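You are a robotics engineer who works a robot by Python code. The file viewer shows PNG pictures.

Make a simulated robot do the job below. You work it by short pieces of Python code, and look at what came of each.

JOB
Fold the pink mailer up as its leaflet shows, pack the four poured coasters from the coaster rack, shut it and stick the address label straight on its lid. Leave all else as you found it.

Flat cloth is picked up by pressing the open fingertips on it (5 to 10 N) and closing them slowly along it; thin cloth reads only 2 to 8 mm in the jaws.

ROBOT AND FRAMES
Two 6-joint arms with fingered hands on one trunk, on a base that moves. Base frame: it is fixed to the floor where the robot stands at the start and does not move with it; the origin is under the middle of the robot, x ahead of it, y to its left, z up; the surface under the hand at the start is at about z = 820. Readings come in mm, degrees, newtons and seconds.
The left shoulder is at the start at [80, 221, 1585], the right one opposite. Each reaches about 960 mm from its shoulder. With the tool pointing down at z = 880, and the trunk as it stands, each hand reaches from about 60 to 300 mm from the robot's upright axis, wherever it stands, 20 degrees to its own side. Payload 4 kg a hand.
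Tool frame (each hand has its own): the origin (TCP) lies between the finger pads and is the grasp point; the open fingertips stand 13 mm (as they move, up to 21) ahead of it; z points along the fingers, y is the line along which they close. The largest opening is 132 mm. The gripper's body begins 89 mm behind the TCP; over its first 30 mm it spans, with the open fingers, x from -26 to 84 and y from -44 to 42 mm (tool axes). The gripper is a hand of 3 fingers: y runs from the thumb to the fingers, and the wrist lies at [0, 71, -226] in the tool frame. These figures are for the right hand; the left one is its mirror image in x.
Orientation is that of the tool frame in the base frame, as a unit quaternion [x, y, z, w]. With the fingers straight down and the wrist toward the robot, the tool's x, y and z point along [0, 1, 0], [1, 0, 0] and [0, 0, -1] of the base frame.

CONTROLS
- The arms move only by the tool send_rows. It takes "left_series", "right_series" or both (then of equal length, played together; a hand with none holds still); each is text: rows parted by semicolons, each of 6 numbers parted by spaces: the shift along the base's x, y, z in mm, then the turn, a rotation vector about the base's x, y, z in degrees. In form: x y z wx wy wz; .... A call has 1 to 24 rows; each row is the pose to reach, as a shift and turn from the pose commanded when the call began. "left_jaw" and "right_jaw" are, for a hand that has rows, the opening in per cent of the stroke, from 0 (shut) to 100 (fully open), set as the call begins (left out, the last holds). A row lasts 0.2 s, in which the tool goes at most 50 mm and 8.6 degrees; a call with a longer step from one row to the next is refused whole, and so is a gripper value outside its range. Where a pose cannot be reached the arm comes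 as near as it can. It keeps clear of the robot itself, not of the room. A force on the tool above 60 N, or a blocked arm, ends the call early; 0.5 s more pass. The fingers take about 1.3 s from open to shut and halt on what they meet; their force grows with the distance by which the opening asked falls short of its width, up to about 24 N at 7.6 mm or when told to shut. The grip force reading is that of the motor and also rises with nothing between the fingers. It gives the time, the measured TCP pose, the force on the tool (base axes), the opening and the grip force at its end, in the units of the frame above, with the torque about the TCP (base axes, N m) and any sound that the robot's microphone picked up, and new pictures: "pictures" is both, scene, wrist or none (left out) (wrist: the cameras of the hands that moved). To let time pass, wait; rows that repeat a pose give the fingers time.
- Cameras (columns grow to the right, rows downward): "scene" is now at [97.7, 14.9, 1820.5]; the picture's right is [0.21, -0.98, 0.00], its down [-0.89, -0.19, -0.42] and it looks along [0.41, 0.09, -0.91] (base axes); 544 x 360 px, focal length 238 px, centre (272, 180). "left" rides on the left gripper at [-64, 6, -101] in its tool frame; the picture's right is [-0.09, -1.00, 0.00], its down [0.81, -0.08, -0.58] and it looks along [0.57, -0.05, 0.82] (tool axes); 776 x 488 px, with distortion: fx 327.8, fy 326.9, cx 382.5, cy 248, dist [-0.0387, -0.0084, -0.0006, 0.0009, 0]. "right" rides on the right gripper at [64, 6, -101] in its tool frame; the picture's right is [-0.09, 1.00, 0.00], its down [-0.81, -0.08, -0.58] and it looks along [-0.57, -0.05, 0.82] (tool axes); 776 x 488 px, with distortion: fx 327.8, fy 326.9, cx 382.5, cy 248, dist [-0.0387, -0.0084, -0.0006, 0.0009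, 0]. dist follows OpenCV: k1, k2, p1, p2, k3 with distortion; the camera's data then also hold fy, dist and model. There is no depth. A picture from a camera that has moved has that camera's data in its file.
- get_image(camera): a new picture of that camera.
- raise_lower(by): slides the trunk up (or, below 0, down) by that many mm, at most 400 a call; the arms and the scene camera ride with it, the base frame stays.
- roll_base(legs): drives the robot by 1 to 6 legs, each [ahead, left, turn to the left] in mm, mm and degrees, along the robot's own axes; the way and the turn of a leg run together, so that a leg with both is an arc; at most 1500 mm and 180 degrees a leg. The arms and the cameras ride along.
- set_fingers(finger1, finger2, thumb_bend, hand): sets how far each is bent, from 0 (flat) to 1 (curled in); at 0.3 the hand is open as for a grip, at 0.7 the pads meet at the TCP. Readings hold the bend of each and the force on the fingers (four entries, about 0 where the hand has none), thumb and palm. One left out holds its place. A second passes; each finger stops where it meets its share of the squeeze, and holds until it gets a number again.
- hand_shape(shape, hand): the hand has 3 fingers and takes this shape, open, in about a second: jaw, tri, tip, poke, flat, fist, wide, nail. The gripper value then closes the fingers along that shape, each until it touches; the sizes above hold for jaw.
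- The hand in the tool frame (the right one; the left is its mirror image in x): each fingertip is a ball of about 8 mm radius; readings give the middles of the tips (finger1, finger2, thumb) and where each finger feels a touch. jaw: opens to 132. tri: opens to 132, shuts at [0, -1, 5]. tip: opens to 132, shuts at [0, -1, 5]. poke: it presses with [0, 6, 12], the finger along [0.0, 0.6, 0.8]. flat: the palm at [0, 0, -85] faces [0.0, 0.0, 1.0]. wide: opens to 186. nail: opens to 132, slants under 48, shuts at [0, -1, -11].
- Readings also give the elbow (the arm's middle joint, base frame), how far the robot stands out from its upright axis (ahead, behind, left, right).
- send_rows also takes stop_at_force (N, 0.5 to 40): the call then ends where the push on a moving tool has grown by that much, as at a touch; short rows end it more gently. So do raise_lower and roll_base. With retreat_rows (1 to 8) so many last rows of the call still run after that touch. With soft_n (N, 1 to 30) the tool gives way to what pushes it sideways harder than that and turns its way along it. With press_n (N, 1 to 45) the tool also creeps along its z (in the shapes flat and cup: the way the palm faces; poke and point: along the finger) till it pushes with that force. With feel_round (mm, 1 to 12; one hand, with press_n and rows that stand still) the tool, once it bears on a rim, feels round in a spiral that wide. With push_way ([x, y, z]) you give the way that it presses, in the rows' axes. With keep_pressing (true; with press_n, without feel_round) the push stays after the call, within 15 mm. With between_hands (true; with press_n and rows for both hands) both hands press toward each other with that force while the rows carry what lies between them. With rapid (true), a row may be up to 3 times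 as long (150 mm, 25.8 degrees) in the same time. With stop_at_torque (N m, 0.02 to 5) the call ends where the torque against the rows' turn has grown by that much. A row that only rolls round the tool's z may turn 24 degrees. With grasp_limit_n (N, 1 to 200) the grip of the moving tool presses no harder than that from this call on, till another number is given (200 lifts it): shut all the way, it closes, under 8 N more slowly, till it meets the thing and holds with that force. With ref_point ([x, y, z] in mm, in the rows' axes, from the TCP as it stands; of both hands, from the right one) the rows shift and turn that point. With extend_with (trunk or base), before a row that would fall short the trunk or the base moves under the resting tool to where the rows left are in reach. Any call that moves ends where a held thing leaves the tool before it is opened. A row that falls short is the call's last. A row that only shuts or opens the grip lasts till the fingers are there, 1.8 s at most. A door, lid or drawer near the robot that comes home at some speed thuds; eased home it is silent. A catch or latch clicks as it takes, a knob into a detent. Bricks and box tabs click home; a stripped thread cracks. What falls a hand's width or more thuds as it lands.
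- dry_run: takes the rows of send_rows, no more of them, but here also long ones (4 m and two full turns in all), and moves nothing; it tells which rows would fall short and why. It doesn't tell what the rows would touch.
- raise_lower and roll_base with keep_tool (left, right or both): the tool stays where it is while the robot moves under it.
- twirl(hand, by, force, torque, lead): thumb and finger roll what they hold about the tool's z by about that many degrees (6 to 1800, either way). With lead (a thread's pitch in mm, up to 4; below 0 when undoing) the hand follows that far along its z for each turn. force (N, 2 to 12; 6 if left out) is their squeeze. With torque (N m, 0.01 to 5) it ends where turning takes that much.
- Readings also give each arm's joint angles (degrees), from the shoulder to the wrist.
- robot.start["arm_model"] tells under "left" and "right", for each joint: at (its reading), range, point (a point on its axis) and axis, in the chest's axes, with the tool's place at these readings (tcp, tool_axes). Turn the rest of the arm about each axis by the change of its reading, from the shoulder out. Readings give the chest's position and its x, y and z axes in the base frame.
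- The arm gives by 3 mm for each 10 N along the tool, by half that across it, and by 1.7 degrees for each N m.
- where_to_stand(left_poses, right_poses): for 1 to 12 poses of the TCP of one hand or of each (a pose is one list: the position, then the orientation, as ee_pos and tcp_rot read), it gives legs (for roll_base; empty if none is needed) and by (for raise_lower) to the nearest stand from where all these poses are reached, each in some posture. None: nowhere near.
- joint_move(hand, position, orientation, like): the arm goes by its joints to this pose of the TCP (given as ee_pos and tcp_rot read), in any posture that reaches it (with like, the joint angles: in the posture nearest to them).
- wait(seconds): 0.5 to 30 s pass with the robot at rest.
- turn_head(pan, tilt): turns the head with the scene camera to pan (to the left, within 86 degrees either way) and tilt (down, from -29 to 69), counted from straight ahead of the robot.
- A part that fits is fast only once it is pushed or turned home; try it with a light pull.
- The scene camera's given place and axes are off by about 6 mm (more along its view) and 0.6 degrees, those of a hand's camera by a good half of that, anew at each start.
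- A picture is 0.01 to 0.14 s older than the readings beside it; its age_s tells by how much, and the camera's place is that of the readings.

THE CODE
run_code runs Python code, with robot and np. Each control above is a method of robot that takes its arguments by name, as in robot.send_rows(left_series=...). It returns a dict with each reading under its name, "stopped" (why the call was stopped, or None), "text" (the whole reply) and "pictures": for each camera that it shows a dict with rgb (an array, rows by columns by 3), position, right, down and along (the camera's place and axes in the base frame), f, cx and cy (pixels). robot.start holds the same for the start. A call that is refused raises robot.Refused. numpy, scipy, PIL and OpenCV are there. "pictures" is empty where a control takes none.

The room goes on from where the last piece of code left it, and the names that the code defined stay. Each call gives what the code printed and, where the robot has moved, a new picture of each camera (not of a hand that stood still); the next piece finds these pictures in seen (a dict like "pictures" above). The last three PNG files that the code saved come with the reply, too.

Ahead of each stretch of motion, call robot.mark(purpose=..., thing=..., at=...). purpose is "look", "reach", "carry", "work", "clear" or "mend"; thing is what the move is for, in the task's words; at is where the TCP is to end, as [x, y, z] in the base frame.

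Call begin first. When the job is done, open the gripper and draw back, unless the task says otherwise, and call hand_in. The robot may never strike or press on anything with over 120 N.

Request:
begin()

```text
The code runs in /workdir/runs/start0.
clock: 0.0
left_ee_pos: [441.8, 593.0, 991.9]
left_tcp_rot: [0.707, 0.707, -0.002, 0.0]
left_force: [-0.1, -1.1, -0.3]
left_moment: [-0.01, -0.01, 0.0]
left_opening: 131.9
left_grip_force: 0.1
left_shape: jaw
left_bend: [0.3, 0.3, 0.3]
left_finger forces: [0.0, 0.0, 0.0, 0.0, 0.1, 0.1]
left_fingertips: [[-12.1, 74.0, 4.5], [11.5, 74.1, 4.9], [0.1, -75.2, 4.0]]
left_joint angles: [40.9, 32.0, 0.0, 53.0, -27.5, -114.6, -45.8]
left_elbow: [254.9, 371.3, 1287.5]
right_ee_pos: [616.8, -288.1, 991.0]
right_tcp_rot: [0.707, 0.707, -0.001, -0.001]
right_force: [-0.3, 0.1, 0.8]
right_moment: [-0.01, 0.0, 0.04]
right_opening: 132.1
right_grip_force: 0.1
right_shape: jaw
right_bend: [0.3, 0.3, 0.3]
right_finger forces: [0.0, 0.1, 0.0, 0.0, 0.1, 0.0]
right_fingertips: [[12.2, 73.4, 4.2], [-12.5, 74.1, 4.9], [-0.4, -74.5, 4.2]]
right_joint angles: [6.5, 43.2, 0.0, 33.1, -4.6, -115.9, -7.0]
right_elbow: [361.8, -253.3, 1336.1]
trunk travel left (down, up): [-837.0, 3.0]
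robot x, y, heading: [0.0, 0.3, -0.4]
stands out: [745.0, 290.0, 650.0, 332.0]
chest position: [4.5, 1.6, 1584.5]
chest axes: [[1.0, 0.0, -0.0032], [0.0, 1.0, -0.0008], [0.0032, 0.0008, 1.0]]
head pan, tilt: [12.3, 64.9]
at 0 s; pictures: scene, right, left
```

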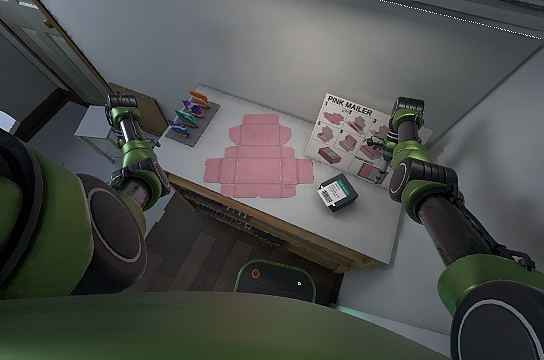

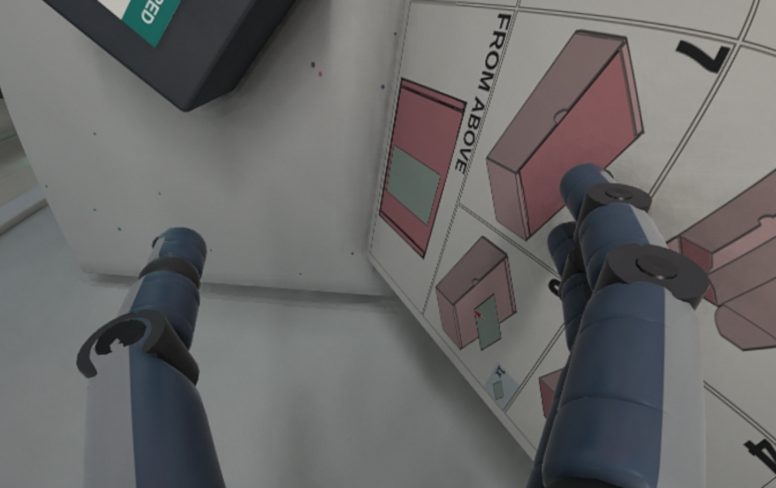

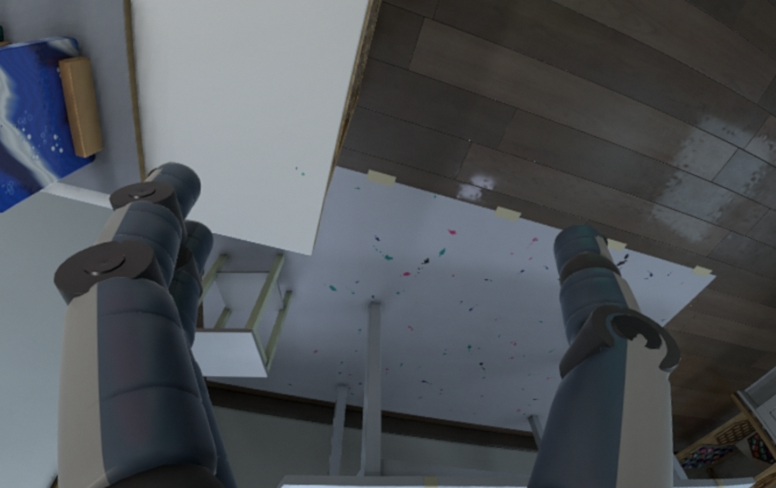

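```python
from PIL import Image
import cv2, json
s=robot.start
print([k for k in s.keys()])
P=s['pictures']
for k,v in P.items():
    print(k,{a:b for a,b in v.items() if a!='rgb'})
print(s['arm_model'])
im=Image.fromarray(P['scene']['rgb'])
im.crop((150,70,450,270)).resize((1500,1000),Image.LANCZOS).save('a.png')
im.crop((295,85,415,195)).resize((1200,1100),Image.LANCZOS).save('b.png')
```

```text
['stopped', 'text', 'clock', 'left_ee_pos', 'left_tcp_rot', 'left_force', 'left_moment', 'left_opening', 'left_grip_force', 'left_shape', 'left_bend', 'left_finger forces', 'left_fingertips', 'left_joint angles', 'left_elbow', 'right_ee_pos', 'right_tcp_rot', 'right_force', 'right_moment', 'right_opening', 'right_grip_force', 'right_shape', 'right_bend', 'right_finger forces', 'right_fingertips', 'right_joint angles', 'right_elbow', 'trunk travel left (down, up)', 'robot x, y, heading', 'stands out', 'chest position', 'chest axes', 'head pan, tilt', 'pictures', 'arm_model']
scene {'position': array([  97.7,   14.9, 1820.5]), 'right': array([ 2.126e-01, -9.771e-01,  1.000e-04]), 'down': array([-0.8861, -0.1928, -0.4214]), 'along': array([ 0.4118,  0.0895, -0.9069]), 'f': 238.2, 'cx': 272.0, 'cy': 180.0, 'age_s': 0.039}
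right {'position': array([ 621.2, -224. , 1092.6]), 'right': array([ 9.958e-01, -9.140e-02,  3.000e-04]), 'down': array([-0.0748, -0.8137,  0.5764]), 'along': array([-0.0525, -0.574 , -0.8172]), 'f': 327.8, 'cx': 382.5, 'cy': 248.0, 'fy': 326.9, 'dist': array([-0.0387, -0.0084, -0.0006,  0.0009,  0.    ]), 'model': 'radial', 'age_s': 0.036}
left {'position': array([ 447.6,  528.9, 1092.8]), 'right': array([-0.9956, -0.0934,  0.001 ]), 'down': array([-0.076 ,  0.8157,  0.5734]), 'along': array([-0.0543,  0.5708, -0.8193]), 'f': 327.8, 'cx': 382.5, 'cy': 248.0, 'fy': 326.9, 'dist': array([-0.0387, -0.0084, -0.0006,  0.0009,  0.    ]), 'model': 'radial', 'age_s': 0.021}
{'left': {'at': [40.9, 32.01, 0.0, 52.97, -27.48, -114.56, -45.81], 'range': [[-107.0, 107.0], [-66.0, 124.0], [0.0, 0.0], [2.0, 147.0], [-164.0, 164.0], [-115.0, 115.0], [-172.0, 172.0]], 'point': [[74.6, 219.5, 104.2], [75.0, 219.5, 0.6], [120.3, 258.7, -94.7], [250.5, 371.0, -296.6], [330.5, 440.2, -343.7], [505.7, 592.0, -363.3], [461.0, 592.0, -417.2]], 'axis': [[-0.0032, -0.0008, 1.0], [0.6547, -0.7558, 0.0015], [0.0, 0.0, 0.0], [0.6547, -0.7558, 0.0015], [-0.7532, -0.6523, 0.0845], [0.5518, -0.6966, -0.4585], [0.6387, -0.0005, 0.7695]], 'slides': [False, False, False, False, False, False, False], 'tcp': [436.2, 592.1, -589.3], 'tool_axes': [[-0.0001, 1.0, 0.0007], [1.0, 0.0001, 0.0054], [0.0054, 0.0007, -1.0]]}, 'right': {'at': [6.47, 43.16, 0.0, 33.07, -4.6, -115.87, -6.99], 'range': [[-107.0, 107.0], [-66.0, 124.0], [0.0, 0.0], [2.0, 147.0], [-164.0, 164.0], [-115.0, 115.0], [-172.0, 172.0]], 'point': [[74.6, -222.2, 103.8], [75.0, -222.1, 0.2], [151.7, -230.7, -81.6], [358.1, -253.9, -246.5], [455.0, -264.9, -309.1], [679.6, -290.3, -363.8], [634.9, -290.2, -417.6]], 'axis': [[0.0032, 0.0008, -1.0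], [-0.1127, -0.9936, -0.0012], [0.0, 0.0, 0.0], [-0.1127, -0.9936, -0.0012], [0.9658, -0.1093, -0.235], [-0.0936, -0.9926, 0.0768], [-0.6389, 0.0007, -0.7693]], 'slides': [False, False, False, False, False, False, False], 'tcp': [610.0, -290.1, -589.7], 'tool_axes': [[0.0, 1.0, 0.0009], [1.0, 0.0, 0.005], [0.005, 0.0009, -1.0]]}}
at 0 s; pictures: a.png, b.png
```

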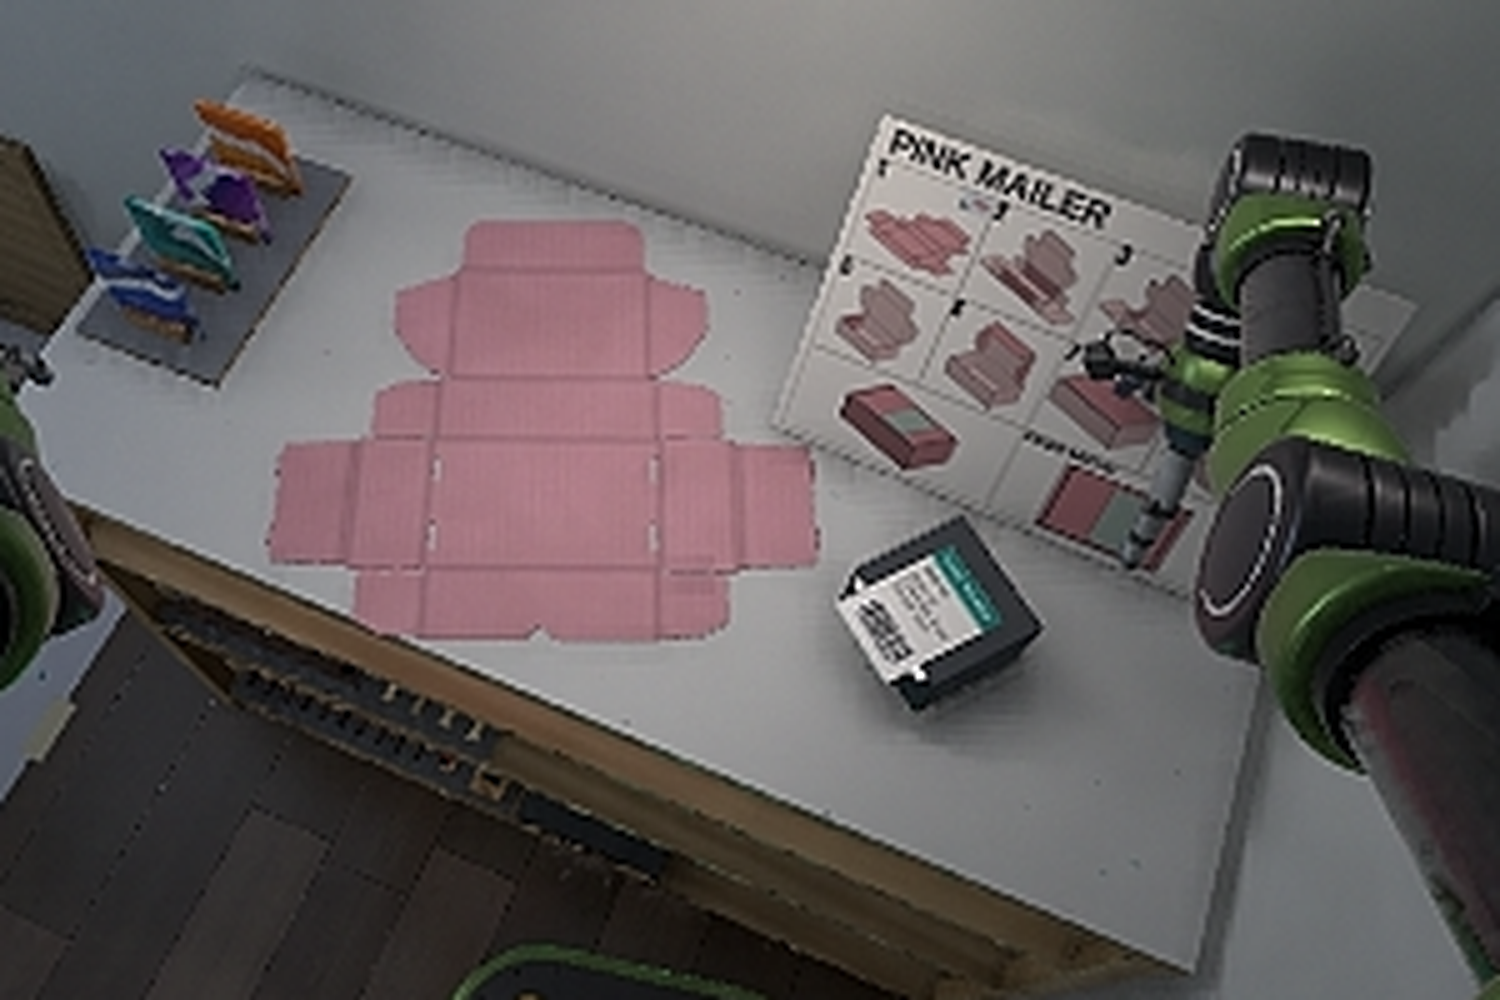

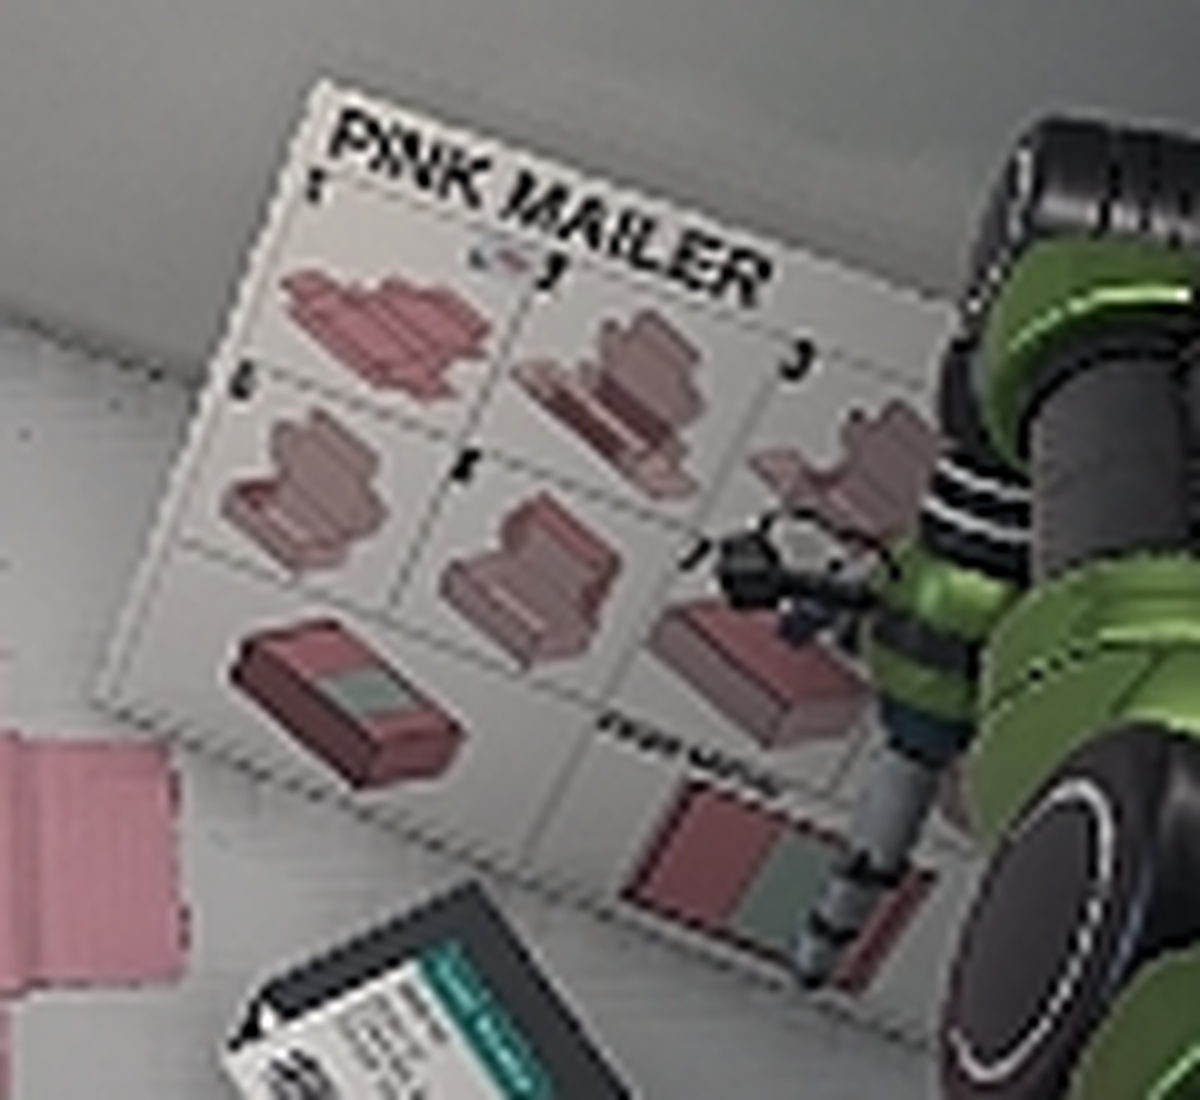

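```python
from scipy.spatial.transform import Rotation as Rot
from PIL import ImageDraw
np.set_printoptions(precision=1,suppress=True,linewidth=150)
def proj(c,X):
    X=np.asarray(X,float); d=X-c['position']
    x=d@c['right'];y=d@c['down'];z=d@c['along']
    z=np.where(z<1,1,z)
    a=x/z;b=y/z
    if 'dist' in c:
        k1,k2,p1,p2,k3=c['dist'];r2=np.minimum(a*a+b*b,3.5)
        q=1+k1*r2+k2*r2*r2+k3*r2**3
        a,b=a*q+2*p1*a*b+p2*(r2+2*a*a), b*q+p1*(r2+2*b*b)+2*p2*a*b
    return np.stack([c['cx']+c['f']*a,c['cy']+c.get('fy',c['f'])*b],-1)
def ray(c,u,v):
    a=(u-c['cx'])/c['f'];b=(v-c['cy'])/c.get('fy',c['f'])
    if 'dist' in c:
        k1,k2,p1,p2,k3=c['dist'];a0,b0=a,b
        for _ in range(25):
            r2=a*a+b*b;q=1+k1*r2+k2*r2*r2
            a,b=(a0-2*p1*a*b-p2*(r2+2*a*a))/q,(b0-p1*(r2+2*b*b)-2*p2*a*b)/q
    d=a*c['right']+b*c['down']+c['along'];return d/np.linalg.norm(d)
def hit(c,u,v,z=820):
    d=ray(c,u,v);return c['position']+d*(z-c['position'][2])/d[2]
def hitp(c,u,v,p0,n):
    d=ray(c,u,v);n=np.array(n,float);return c['position']+d*((np.array(p0)-c['position'])@n)/(d@n)
def tri(obs):
    A=np.zeros((3,3));b=np.zeros(3)
    for c,u,v in obs:
        d=ray(c,u,v);M=np.eye(3)-np.outer(d,d);A+=M;b+=M@c['position']
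    X=np.linalg.solve(A,b);return X,[np.round(proj(c,X)-[u,v],1) for c,u,v in obs]
def ortho(c,x0,x1,y0,y1,z=820,sc=2,grid=50,name=None,T=None):
    # picture: up=+x, left=+y
    xs=np.arange(x1,x0,-1/sc);ys=np.arange(y1,y0,-1/sc)
    Y,X=np.meshgrid(ys,xs);W=np.stack([X,Y,np.full_like(X,z)],-1)
    if T is not None: W=T(W)
    uv=proj(c,W).astype(np.float32)
    o=cv2.remap(c['rgb'],uv[...,0],uv[...,1],cv2.INTER_CUBIC)
    im=Image.fromarray(o);d=ImageDraw.Draw(im,'RGBA')
    if grid:
        for x in np.arange(np.ceil(x0/grid)*grid,x1,grid):
            r=(x1-x)*sc;d.line([(0,r),(im.width,r)],fill=(0,255,255,70));d.text((2,r),str(int(x)),fill=(255,255,0))
        for y in np.arange(np.ceil(y0/grid)*grid,y1,grid):
            r=(y1-y)*sc;d.line([(r,0),(r,im.height)],fill=(0,255,255,70));d.text((r+2,2),str(int(y)),fill=(255,255,0))
    if name: im.save(name)
    return im
def crop(c,box,k,name,gain=1.0):
    a=np.clip(c['rgb'].astype(float)*gain,0,255).astype(np.uint8)
    im=Image.fromarray(a).crop(box);im=im.resize((im.width*k,im.height*k),Image.BICUBIC)
    d=ImageDraw.Draw(im,'RGBA');st=10 if k>=6 else (20 if k>=3 else 50)
    for u in range(-(-box[0]//st)*st,box[2],st):
        d.line([((u-box[0]+.5)*k,0),((u-box[0]+.5)*k,8)],fill=(0,255,255));d.text(((u-box[0]+.5)*k+2,8),str(u),fill=(255,255,0))
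    for v in range(-(-box[1]//st)*st,box[3],st):
        d.line([(0,(v-box[1]+.5)*k),(8,(v-box[1]+.5)*k)],fill=(0,255,255));d.text((9,(v-box[1]+.5)*k),str(v),fill=(255,255,0))
    im.save(name)
S0=P['scene']
ortho(S0,200,950,-550,650,sc=1.3,name='a.png')
crop(S0,(155,80,235,160),12,'b.png',1.3)
crop(S0,(305,160,370,225),14,'c.png',1.3)
```

```text
at 0 s; pictures: a.png, b.png, c.png
```

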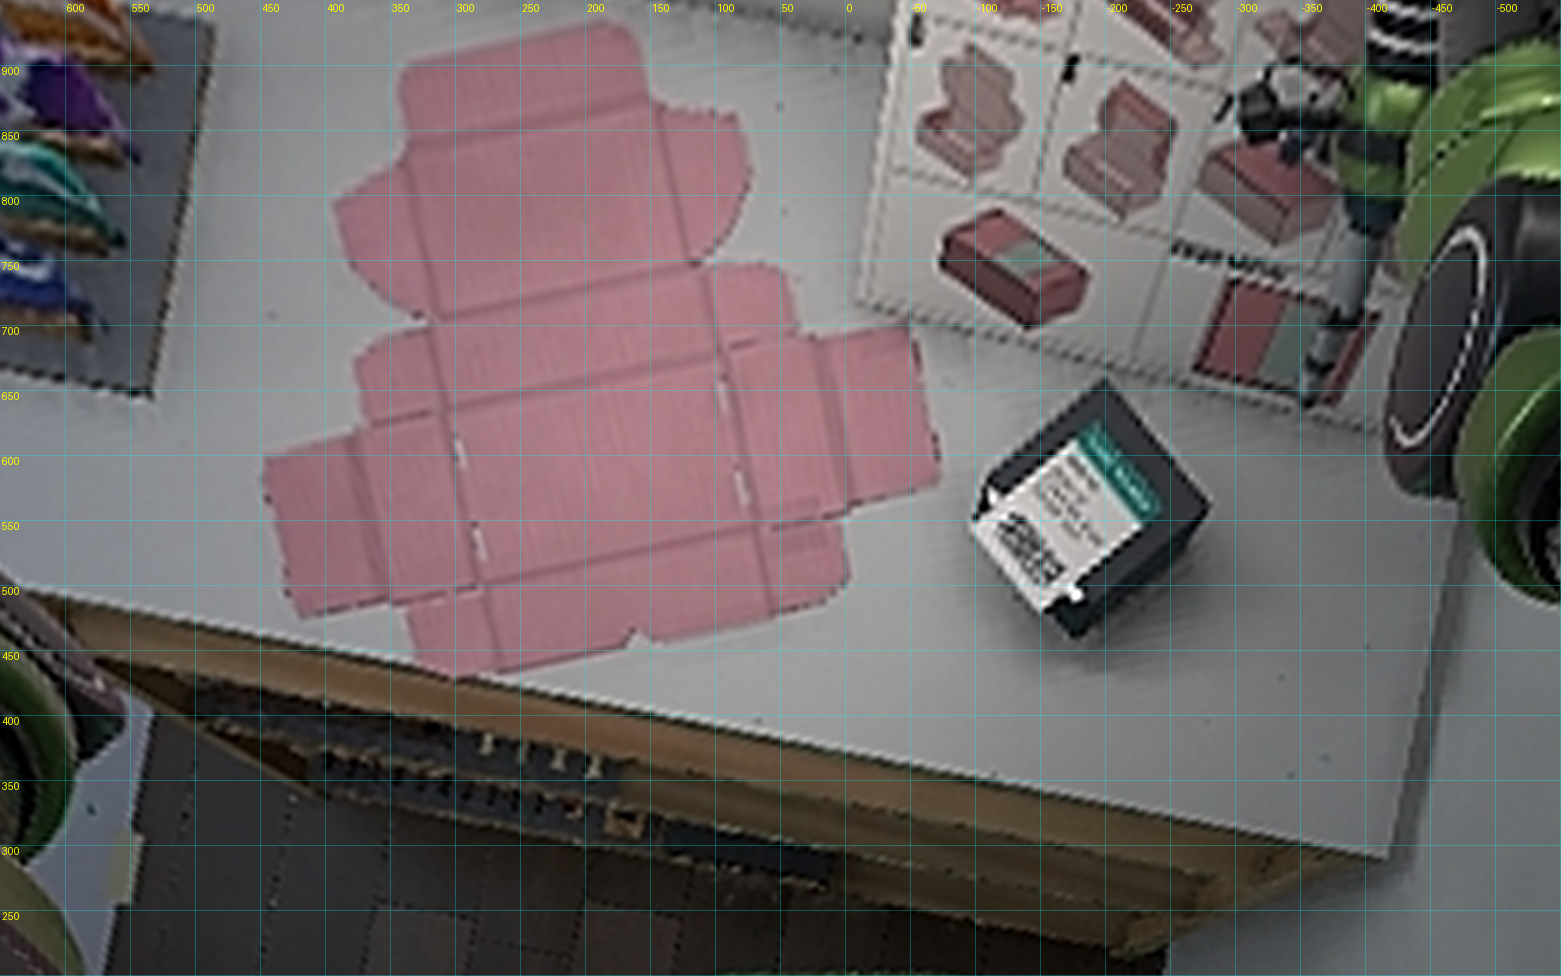

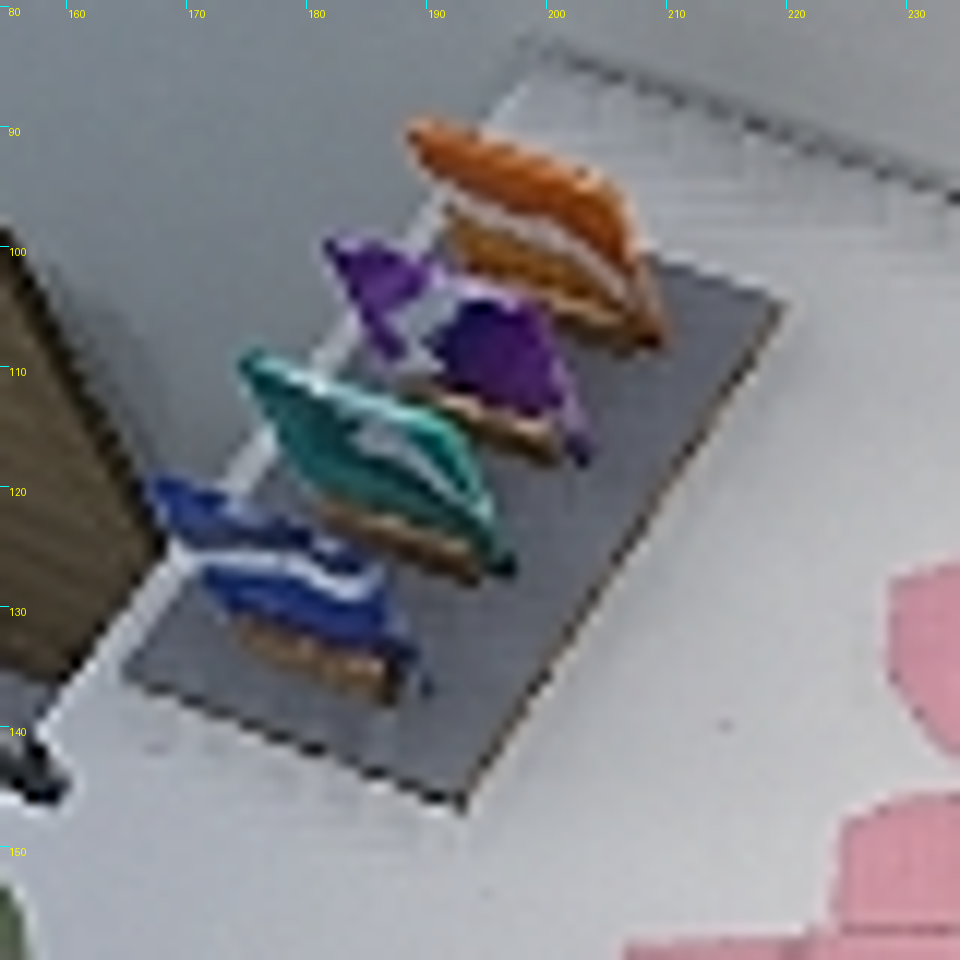

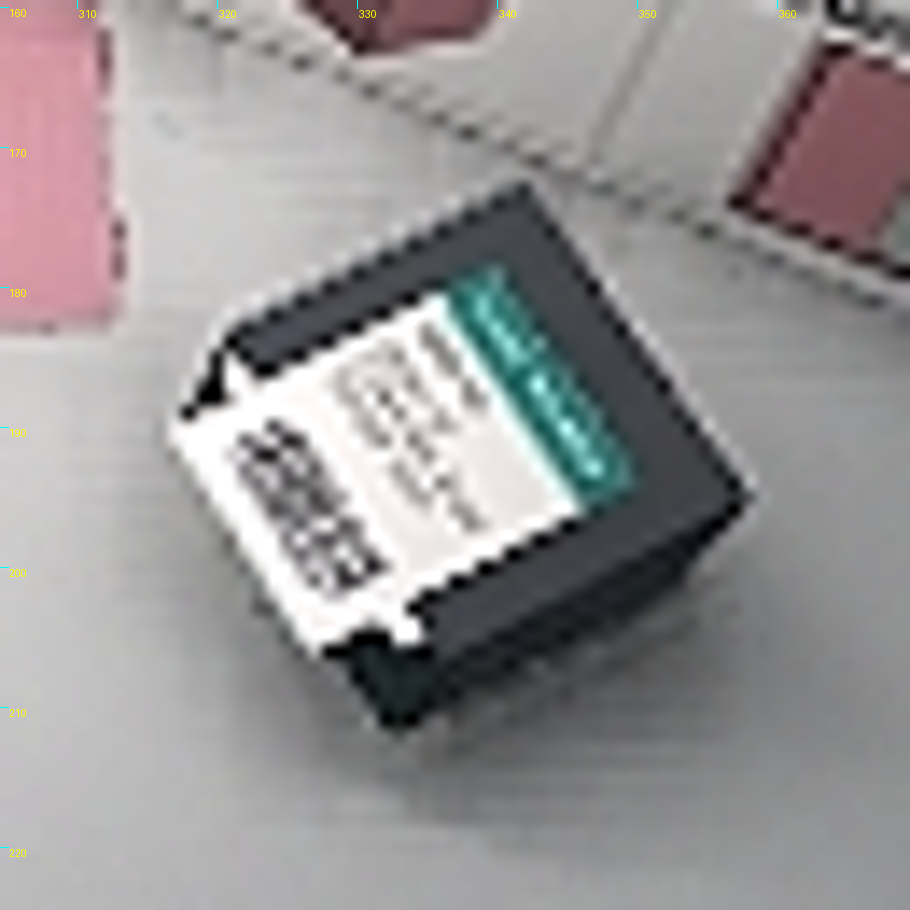

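```python
import datetime
from scipy.optimize import least_squares
AM=s['arm_model']
def fk(h,q,allp=False):
    m=AM[h];R=np.eye(3);t=np.zeros(3);pts=[]
    for i in range(7):
        a=np.array(m['axis'][i]);p=np.array(m['point'][i])
        pts.append(R@p+t)
        if not a.any(): continue
        Ri=Rot.from_rotvec(a/np.linalg.norm(a)*np.radians(q[i]-m['at'][i])).as_matrix()
        t=R@(p-Ri@p)+t;R=R@Ri
    pos=R@np.array(m['tcp'])+t;Rt=R@np.array(m['tool_axes']).T
    return (pos,Rt,pts) if allp else (pos,Rt)
for h in ('left','right'):
    p,R=fk(h,s[h+'_joint angles']);print(h,p+s['chest position'],s[h+'_ee_pos'])
    q0=[0]*7;p,R,pts=fk(h,q0,True);print(p,np.round(R,2));print(np.array(pts))
crop(P['right'],(130,205,230,305),9,'a.png',1.6)
crop(P['right'],(535,145,665,305),7,'b.png',1.6)
crop(P['right'],(360,0,776,488),3,'c.png',1.5)
print(s['text'])
```

```text
left [440.6 593.7 995.3] [441.8, 593.0, 991.9]
[ 168.8  220.2 -934.4] [[ 0.   0.8  0.7]
 [ 1.  -0.   0. ]
 [ 0.   0.7 -0.8]]
[[  74.6  219.5  104.2]
 [  74.9  219.5    0.6]
 [  75.2  219.7 -112. ]
 [ 114.1  219.8 -374.3]
 [  76.4  219.9 -483.8]
 [  77.2  220.2 -716.4]
 [  77.5  220.2 -786.5]]
right [ 614.9 -288.8  995.3] [616.8, -288.1, 991.0]
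[ 168.7 -221.4 -934.8] [[ 0.   0.8  0.7]
 [ 1.  -0.   0. ]
 [ 0.   0.7 -0.8]]
[[  74.6 -222.2  103.8]
 [  75.  -222.1    0.2]
 [  75.4 -222.  -112.3]
 [ 114.1 -221.8 -374.6]
 [  76.5 -221.8 -484.2]
 [  77.2 -221.5 -716.8]
 [  77.4 -221.4 -786.7]]
clock: 0.0
left_ee_pos: [441.8, 593.0, 991.9]
left_tcp_rot: [0.707, 0.707, -0.002, 0.0]
left_force: [-0.1, -1.1, -0.3]
left_moment: [-0.01, -0.01, 0.0]
left_opening: 131.9
left_grip_force: 0.1
left_shape: jaw
left_bend: [0.3, 0.3, 0.3]
left_finger forces: [0.0, 0.0, 0.0, 0.0, 0.1, 0.1]
left_fingertips: [[-12.1, 74.0, 4.5], [11.5, 74.1, 4.9], [0.1, -75.2, 4.0]]
left_joint angles: [40.9, 32.0, 0.0, 53.0, -27.5, -114.6, -45.8]
left_elbow: [254.9, 371.3, 1287.5]
right_ee_pos: [616.8, -288.1, 991.0]
right_tcp_rot: [0.707, 0.707, -0.001, -0.001]
right_force: [-0.3, 0.1, 0.8]
right_moment: [-0.01, 0.0, 0.04]
right_opening: 132.1
right_grip_force: 0.1
right_shape: jaw
right_bend: [0.3, 0.3, 0.3]
right_finger forces: [0.0, 0.1, 0.0, 0.0, 0.1, 0.0]
right_fingertips: [[12.2, 73.4, 4.2], [-12.5, 74.1, 4.9], [-0.4, -74.5, 4.2]]
right_joint angles: [6.5, 43.2, 0.0, 33.1, -4.6, -115.9, -7.0]
right_elbow: [361.8, -253.3, 1336.1]
trunk travel left (down, up): [-837.0, 3.0]
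robot x, y, heading: [0.0, 0.3, -0.4]
stands out: [745.0, 290.0, 650.0, 332.0]
chest position: [4.5, 1.6, 1584.5]
chest axes: [[1.0, 0.0, -0.0032], [0.0, 1.0, -0.0008], [0.0032, 0.0008, 1.0]]
head pan, tilt: [12.3, 64.9]
at 0 s; pictures: a.png, b.png, c.png
```

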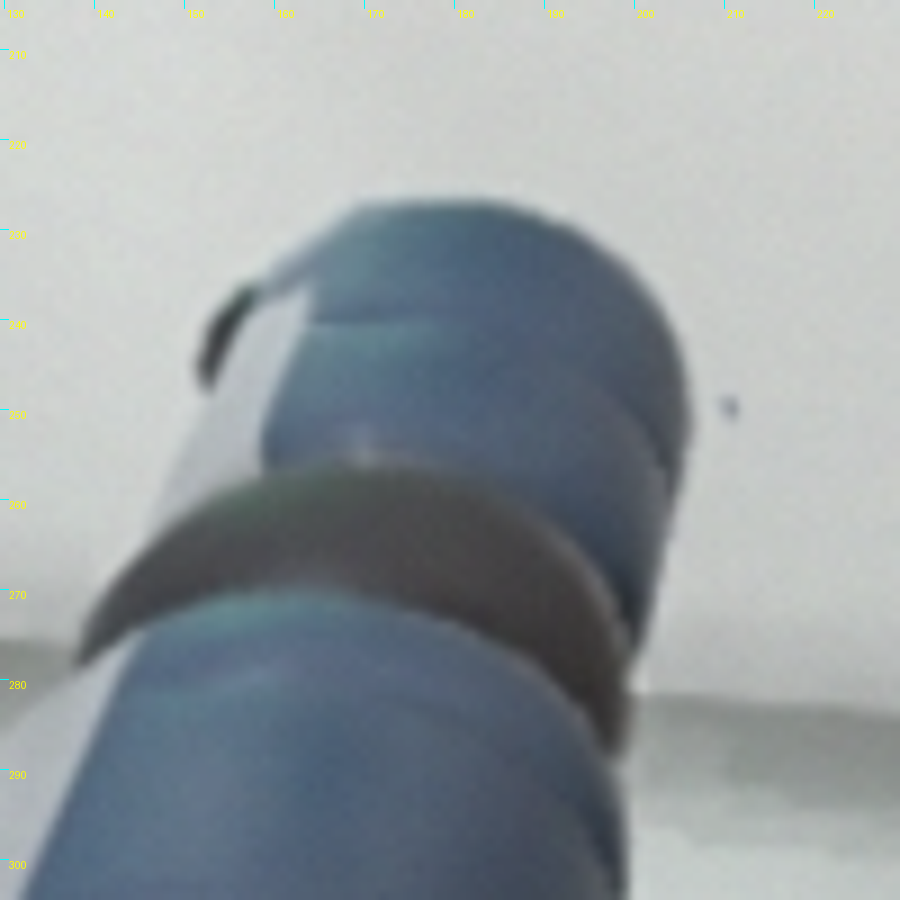

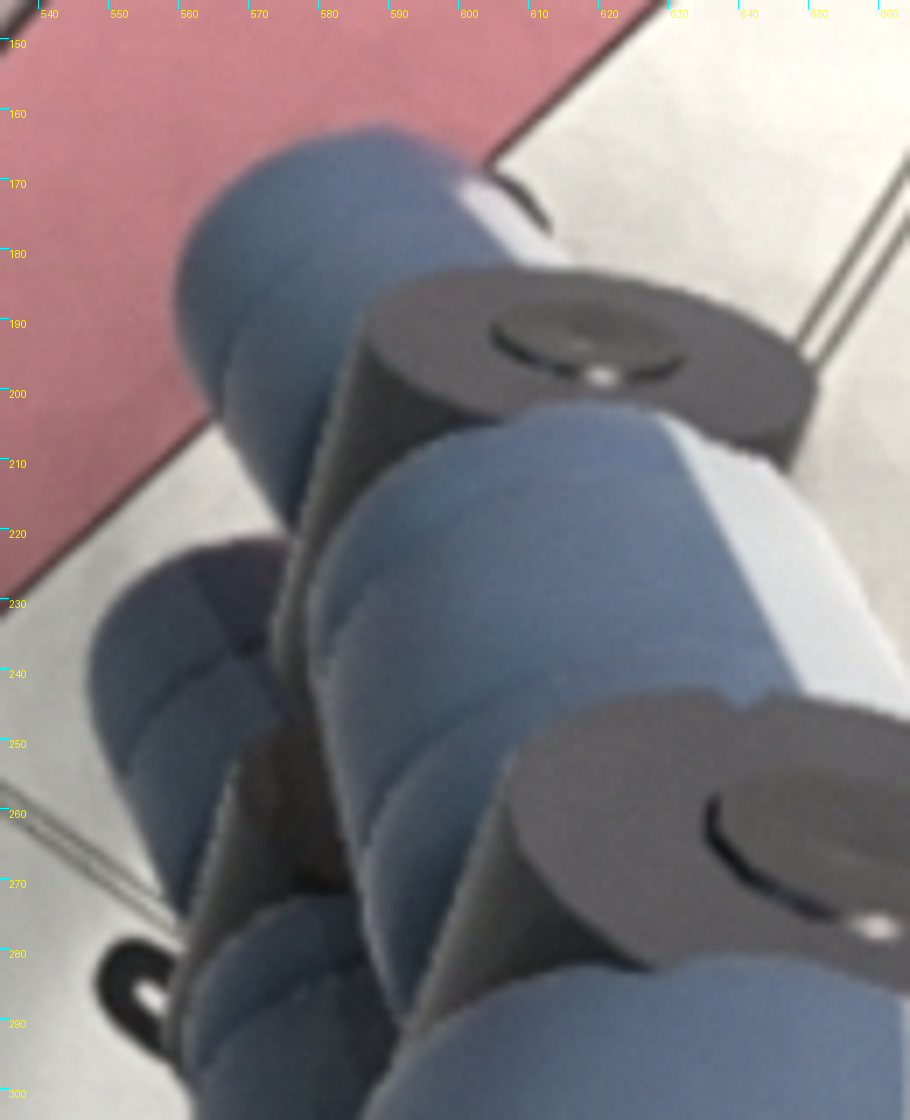

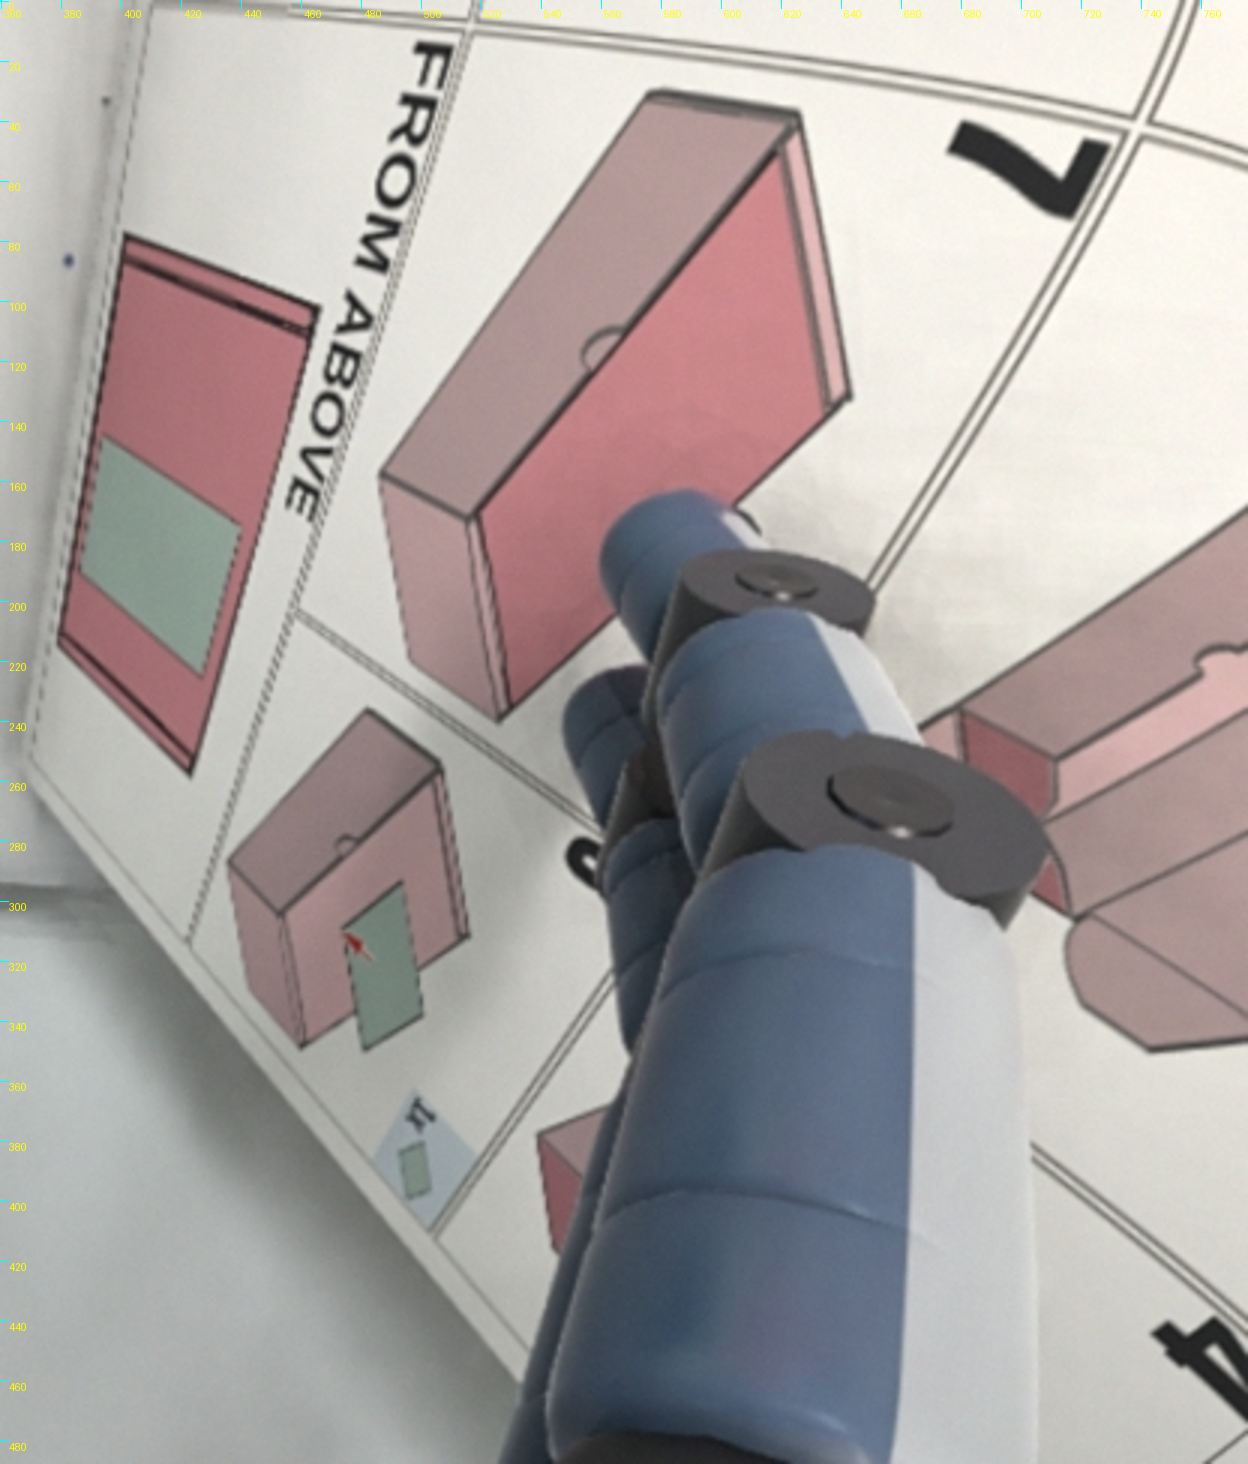

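```python
def Rz(d): return Rot.from_euler('z',d,degrees=True).as_matrix()
def Rv(ax,d):
    ax=np.array(ax,float);return Rot.from_rotvec(ax/np.linalg.norm(ax)*np.radians(d)).as_matrix()
R0=np.array([[0,1,0],[1,0,0],[0,0,-1.]]).T
K={}
for h in ('left','right'):
    p,R,pts=fk(h,[0]*7,True)
    K[h]=dict(p=p,R=R,sh=pts[1],el=pts[3],wr=pts[5])
    K[h]['wt']=R.T@(pts[5]-p)
    print(h,K[h]['wt'])
def ik(h,pos,R,chest=(0,0,1584.5),yaw=0):
    # analytic, returns both wrist branches: list of (q, margin)
    C=Rz(yaw);p=C.T@(np.array(pos,float)-np.array(chest));R=C.T@R
    k=K[h];w=p+R@k['wt']-k['sh']
    az=np.degrees(np.arctan2(w[1],w[0]));r=np.hypot(w[0],w[1]);z=w[2]
    a=k['el']-k['sh'];b=k['wr']-k['el']
    L1=np.hypot(a[0],a[2]);L2=np.hypot(b[0],b[2]);a1=np.arctan2(a[0],-a[2]);a2=np.arctan2(b[0],-b[2])
    D=np.hypot(r,z)
    if D>L1+L2: return []
    el=np.arccos(np.clip((D*D-L1*L1-L2*L2)/(2*L1*L2),-1,1))
    t1=np.arctan2(r,-z)-np.arctan2(L2*np.sin(el),L1+L2*np.cos(el))
    q2=np.degrees(t1-a1);q4=np.degrees(el-a2+a1);sg=1 if h=='left' else -1
    Rf=Rz(az)@Rv([0,-1,0],q2+q4)
    M=Rf.T@R@k['R'].T   # = Rz(sg*q5) Ry(-q6) Rz(sg*q7)
    e=Rot.from_matrix(M).as_euler('ZYZ',degrees=True)
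    out=[]
    for A,B,Cc in ((e[0],e[1],e[2]),(e[0]+180,-e[1],e[2]+180)):
        wrap=lambda x:(x+180)%360-180
        q=np.array([sg*az,q2,0,q4,wrap(sg*A),-B,wrap(sg*Cc)])
        rg=np.array(AM[h]['range']);m=np.minimum(q-rg[:,0],rg[:,1]-q);m[2]=999
        out.append((q,m.min()))
    return out
import warnings;warnings.filterwarnings('ignore')
for h in ('left','right'):
    print(ik(h,s[h+'_ee_pos'],R0,s['chest position']),s[h+'_joint angles'])
for cz in (1584,1500,1420,1340):
  print('chest',cz)
  for pos in ((540,0,830),(540,-200,830),(440,0,830),(750,0,830)):
    print(' ',pos)
    for psi in (0,-30,-60,-90,-120,-150,180,150,120,90,60,30):
        o=ik('right',pos,Rz(psi)@R0,(0,0,cz))
        if o: print('    ',psi,o[0][0].round(0),round(o[0][1]),'|',o[1][0][4:].round(0),round(o[1][1])) if pos==(540,0,830) else print('%d:%d/%d'%(psi,o[0][1],o[1][1]),end=' ')
    print()
```

```text
left [   0.1   70.7 -225.6]
right [   0.    70.7 -225.5]
[(array([  40.7,   32.5,    0. ,   51.5,  -27.4, -114. ,  -45.2]), np.float64(0.9730135550401684)), (array([ 40.7,  32.5,   0. ,  51.5, 152.6, 114. , 134.8]), np.float64(0.9730135550401684))] [40.9, 32.0, 0.0, 53.0, -27.5, -114.6, -45.8]
[(array([   6.3,   45.4,    0. ,   28.1,   -4.5, -113.4,   -6.7]), np.float64(1.5869174907183066)), (array([  6.3,  45.4,   0. ,  28.1, 175.5, 113.4, 173.3]), np.float64(-11.49329412105078))] [6.5, 43.2, 0.0, 33.1, -4.6, -115.9, -7.0]
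chest 1584
  (540, 0, 830)
     -90 [-18.  34.   0.  18.  52. -51.  74.] 16 | [-128.   51. -106.] 16
     -120 [-21.  22.   0.  40.  43. -37. 111.] 38 | [-137.   37.  -69.] 27
     -150 [-25.  18.   0.  45.   8. -24. 168.] 4 | [-172.   24.  -12.] -8
     180 [ -29.   20.    0.   42.  -37.  -32. -124.] 40 | [143.  32.  56.] 21
     150 [-33.  28.   0.  29. -50. -48. -86.] 27 | [130.  48.  94.] 27

  (540, -200, 830)
-90:33/26 -120:47/29 -150:46/18 180:-1/-11 150:53/22 120:45/29 90:30/25 
  (440, 0, 830)
0:15/0 -30:27/15 -60:38/25 -90:56/28 -120:47/18 -150:-5/-14 180:50/20 150:54/28 120:37/24 90:26/14 
  (750, 0, 830)

chest 1500
  (540, 0, 830)
     -30 [-20.  38.   0.  28.  29. -94.  44.] 21 | [-151.   94. -136.] 13
     -60 [-18.  27.   0.  47.  39. -85.  71.] 30 | [-141.   85. -109.] 23
     -90 [-18.  19.   0.  59.  41. -70.  96.] 45 | [-139.   70.  -84.] 25
     -120 [-21.  14.   0.  67.  31. -52. 127.] 45 | [-149.   52.  -53.] 15
     -150 [-25.  11.   0.  71.   5. -42. 172.] 0 | [-175.   42.   -8.] -11
     180 [ -29.   13.    0.   69.  -25.  -48. -139.] 33 | [155.  48.  41.] 9
     150 [ -33.   17.    0.   62.  -39.  -64. -105.] 51 | [141.  64.  75.] 23
     120 [-33.  25.   0.  51. -41. -81. -78.] 34 | [139.  81. 102.] 25
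     90 [-32.  34.   0.  35. -33. -93. -52.] 22 | [147.  93. 128.] 17

  (540, -200, 830)
0:2/-14 -30:5/3 -60:14/14 -90:28/23 -120:46/23 -150:34/10 180:-3/-13 150:41/13 120:43/23 90:25/23 60:12/12 30:4/0 
  (440, 0, 830)
0:0/0 -30:10/10 -60:25/23 -90:43/23 -120:36/10 -150:-5/-14 180:39/12 150:42/23 120:23/23 90:9/9 60:0/0 30:-2/-15 
  (750, 0, 830)

chest 1420
  (540, 0, 830)
     0 [ -23.   35.    0.   48.   17. -120.   26.] -5 | [-163.  120. -154.] -5
     -30 [ -20.   30.    0.   57.   32. -112.   55.] 3 | [-148.  112. -125.] 3
     -60 [-18.  23.   0.  67.  40. -98.  81.] 17 | [-140.   98.  -99.] 17
     -90 [-18.  17.   0.  77.  38. -81. 106.] 34 | [-142.   81.  -74.] 22
     -120 [-21.  12.   0.  83.  27. -65. 136.] 36 | [-153.   65.  -44.] 11
     -150 [-25.  10.   0.  86.   4. -56. 174.] -2 | [-176.   56.   -6.] -12
     180 [ -29.   11.    0.   85.  -21.  -61. -146.] 26 | [159.  61.  34.] 5
     150 [ -33.   15.    0.   79.  -36.  -76. -114.] 39 | [144.  76.  66.] 20
     120 [-33.  21.   0.  70. -40. -93. -88.] 22 | [140.  93.  92.] 22
     90 [ -32.   28.    0.   60.  -35. -108.  -63.] 7 | [145. 108. 117.] 7
     60 [ -30.   33.    0.   51.  -22. -118.  -35.] -3 | [158. 118. 145.] -3
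     30 [ -26.   36.    0.   46.   -3. -122.   -5.] -7 | [177. 122. 175.] -13

  (540, -200, 830)
0:-14/-14 -30:-9/-9 -60:1/1 -90:17/17 -120:35/20 -150:27/6 180:-4/-13 150:34/9 120:32/21 90:14/14 60:0/0 30:-11/-11 
  (440, 0, 830)
0:-13/-13 -30:-1/-1 -60:14/14 -90:33/21 -120:29/7 -150:-6/-14 180:32/9 150:31/21 120:13/13 90:-2/-2 60:-13/-13 30:-17/-17 
  (750, 0, 830)

chest 1340
  (540, 0, 830)
     0 [ -23.   33.    0.   65.   20. -134.   32.] -19 | [-160.  134. -148.] -19
     -30 [ -20.   29.    0.   71.   36. -123.   64.] -8 | [-144.  123. -116.] -8
     -60 [ -18.   23.    0.   80.   42. -108.   90.] 7 | [-138.  108.  -90.] 7
     -90 [-18.  18.   0.  89.  38. -91. 114.] 24 | [-142.   91.  -66.] 22
     -120 [-21.  13.   0.  95.  25. -76. 142.] 30 | [-155.   76.  -38.] 9
     -150 [-25.  11.   0.  98.   4. -69. 175.] -3 | [-176.   69.   -5.] -12
     180 [ -29.   12.    0.   97.  -19.  -73. -151.] 21 | [161.  73.  29.] 3
     150 [ -33.   16.    0.   91.  -35.  -86. -122.] 29 | [145.  86.  58.] 19
     120 [ -33.   22.    0.   83.  -41. -103.  -97.] 12 | [139. 103.  83.] 12
     90 [ -32.   27.    0.   74.  -39. -119.  -72.] -4 | [141. 119. 108.] -4
     60 [ -30.   32.    0.   66.  -26. -131.  -42.] -16 | [154. 131. 138.] -16
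     30 [ -26.   34.    0.   63.   -4. -137.   -6.] -22 | [176. 137. 174.] -22

  (540, -200, 830)
0:-27/-27 -30:-21/-21 -60:-8/-8 -90:7/7 -120:24/19 -150:22/4 180:-4/-13 150:28/7 120:21/21 90:4/4 60:-11/-11 30:-23/-23 
  (440, 0, 830)
0:-25/-25 -30:-11/-11 -60:5/5 -90:22/20 -120:24/5 -150:-6/-14 180:26/7 150:21/21 120:3/3 90:-13/-13 60:-25/-25 30:-30/-30 
  (750, 0, 830)
-120:19/19 -150:9/-4 180:19/1
at 0 s; pictures: none, as the robot has not moved
```

```python
cR=P['right'];cL=P['left']
# leaflet points: scene px from enlarged crop (b.png: 10x from 295,85), right-cam px from 3x crop
def sp(a,b): return (295+a/10-0.5,85+b/10-0.5)
def rp(a,b): return (360+a/3-0.5,b/3-0.5)
for A,B in (((693,555),(1030,170)),((622,897),(125,235)),((688,778),(319,307)),((650,635),(645,95)),((770,748),(380,473))):
    print(tri([(S0,*sp(*A)),(cR,*rp(*B))]))
print('leaflet bottom',hit(S0,*sp(100,705)),hit(cR,400,60),hit(cR,370,255))
print('table corner',hit(cR,82,272),hit(S0,388,264), hit(cL,313,255),hit(cL,380,0),hit(cL,125,0))
print('cloth',hit(cL,335,166,0),hit(cL,715,275,0),hit(cL,375,302,0))
for z in (150,250,350): print(z,[hit(S0,u,v,z) for u,v in ((250,260),(303,271),(237,280),(315,295))])
crop(S0,(140,170,400,320),6,'a.png',2.2)
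print(hit(S0,337,307,0),hit(S0,345,273,0))
```

```text
(array([ 764. , -247.8,  942. ]), [array([-1.2,  1.5]), array([16.2, 10. ])])
(array([ 629.7, -251.1,  882.8]), [array([0.3, 0.1]), array([ 0.4, -2.3])])
(array([ 652.1, -253.7,  952.4]), [array([0., 0.]), array([ 0.1, -0.6])])
(array([ 670.7, -222.9, 1008.7]), [array([1.2, 2. ]), array([ 40.9, -33.2])])
(array([ 655.6, -272.8,  977.7]), [array([-1.2,  0.1]), array([ 1.3, 12.1])])
leaflet bottom [716.8 -12.4 820. ] [ 631.8 -248.8  820. ] [ 590.  -423.1  820. ]
table corner [ 263.2 -417.7  820. ] [ 290.  -415.8  820. ] [500.2 734.4 820. ] [450.4 515.3 820. ] [627.7 525.8 820. ]
cloth [571.9 958.8   0. ] [-1157.3  1301.2     0. ] [ 381.2 1596.7    0. ]
150 [array([248.4, 198.1, 150. ]), array([ 255.6, -159.2,  150. ]), array([110.9, 249.4, 150. ]), array([ 131.4, -255.9,  150. ])]
250 [array([239.4, 187.2, 250. ]), array([ 246.2, -148.8,  250. ]), array([110.1, 235.3, 250. ]), array([ 129.4, -239.7,  250. ])]
350 [array([230.3, 176.2, 350. ]), array([ 236.7, -138.4,  350. ]), array([109.3, 221.3, 350. ]), array([ 127.3, -223.4,  350. ])]
[  93.5 -435.5    0. ] [ 320.3 -469.7    0. ]
at 0 s; pictures: a.png
```

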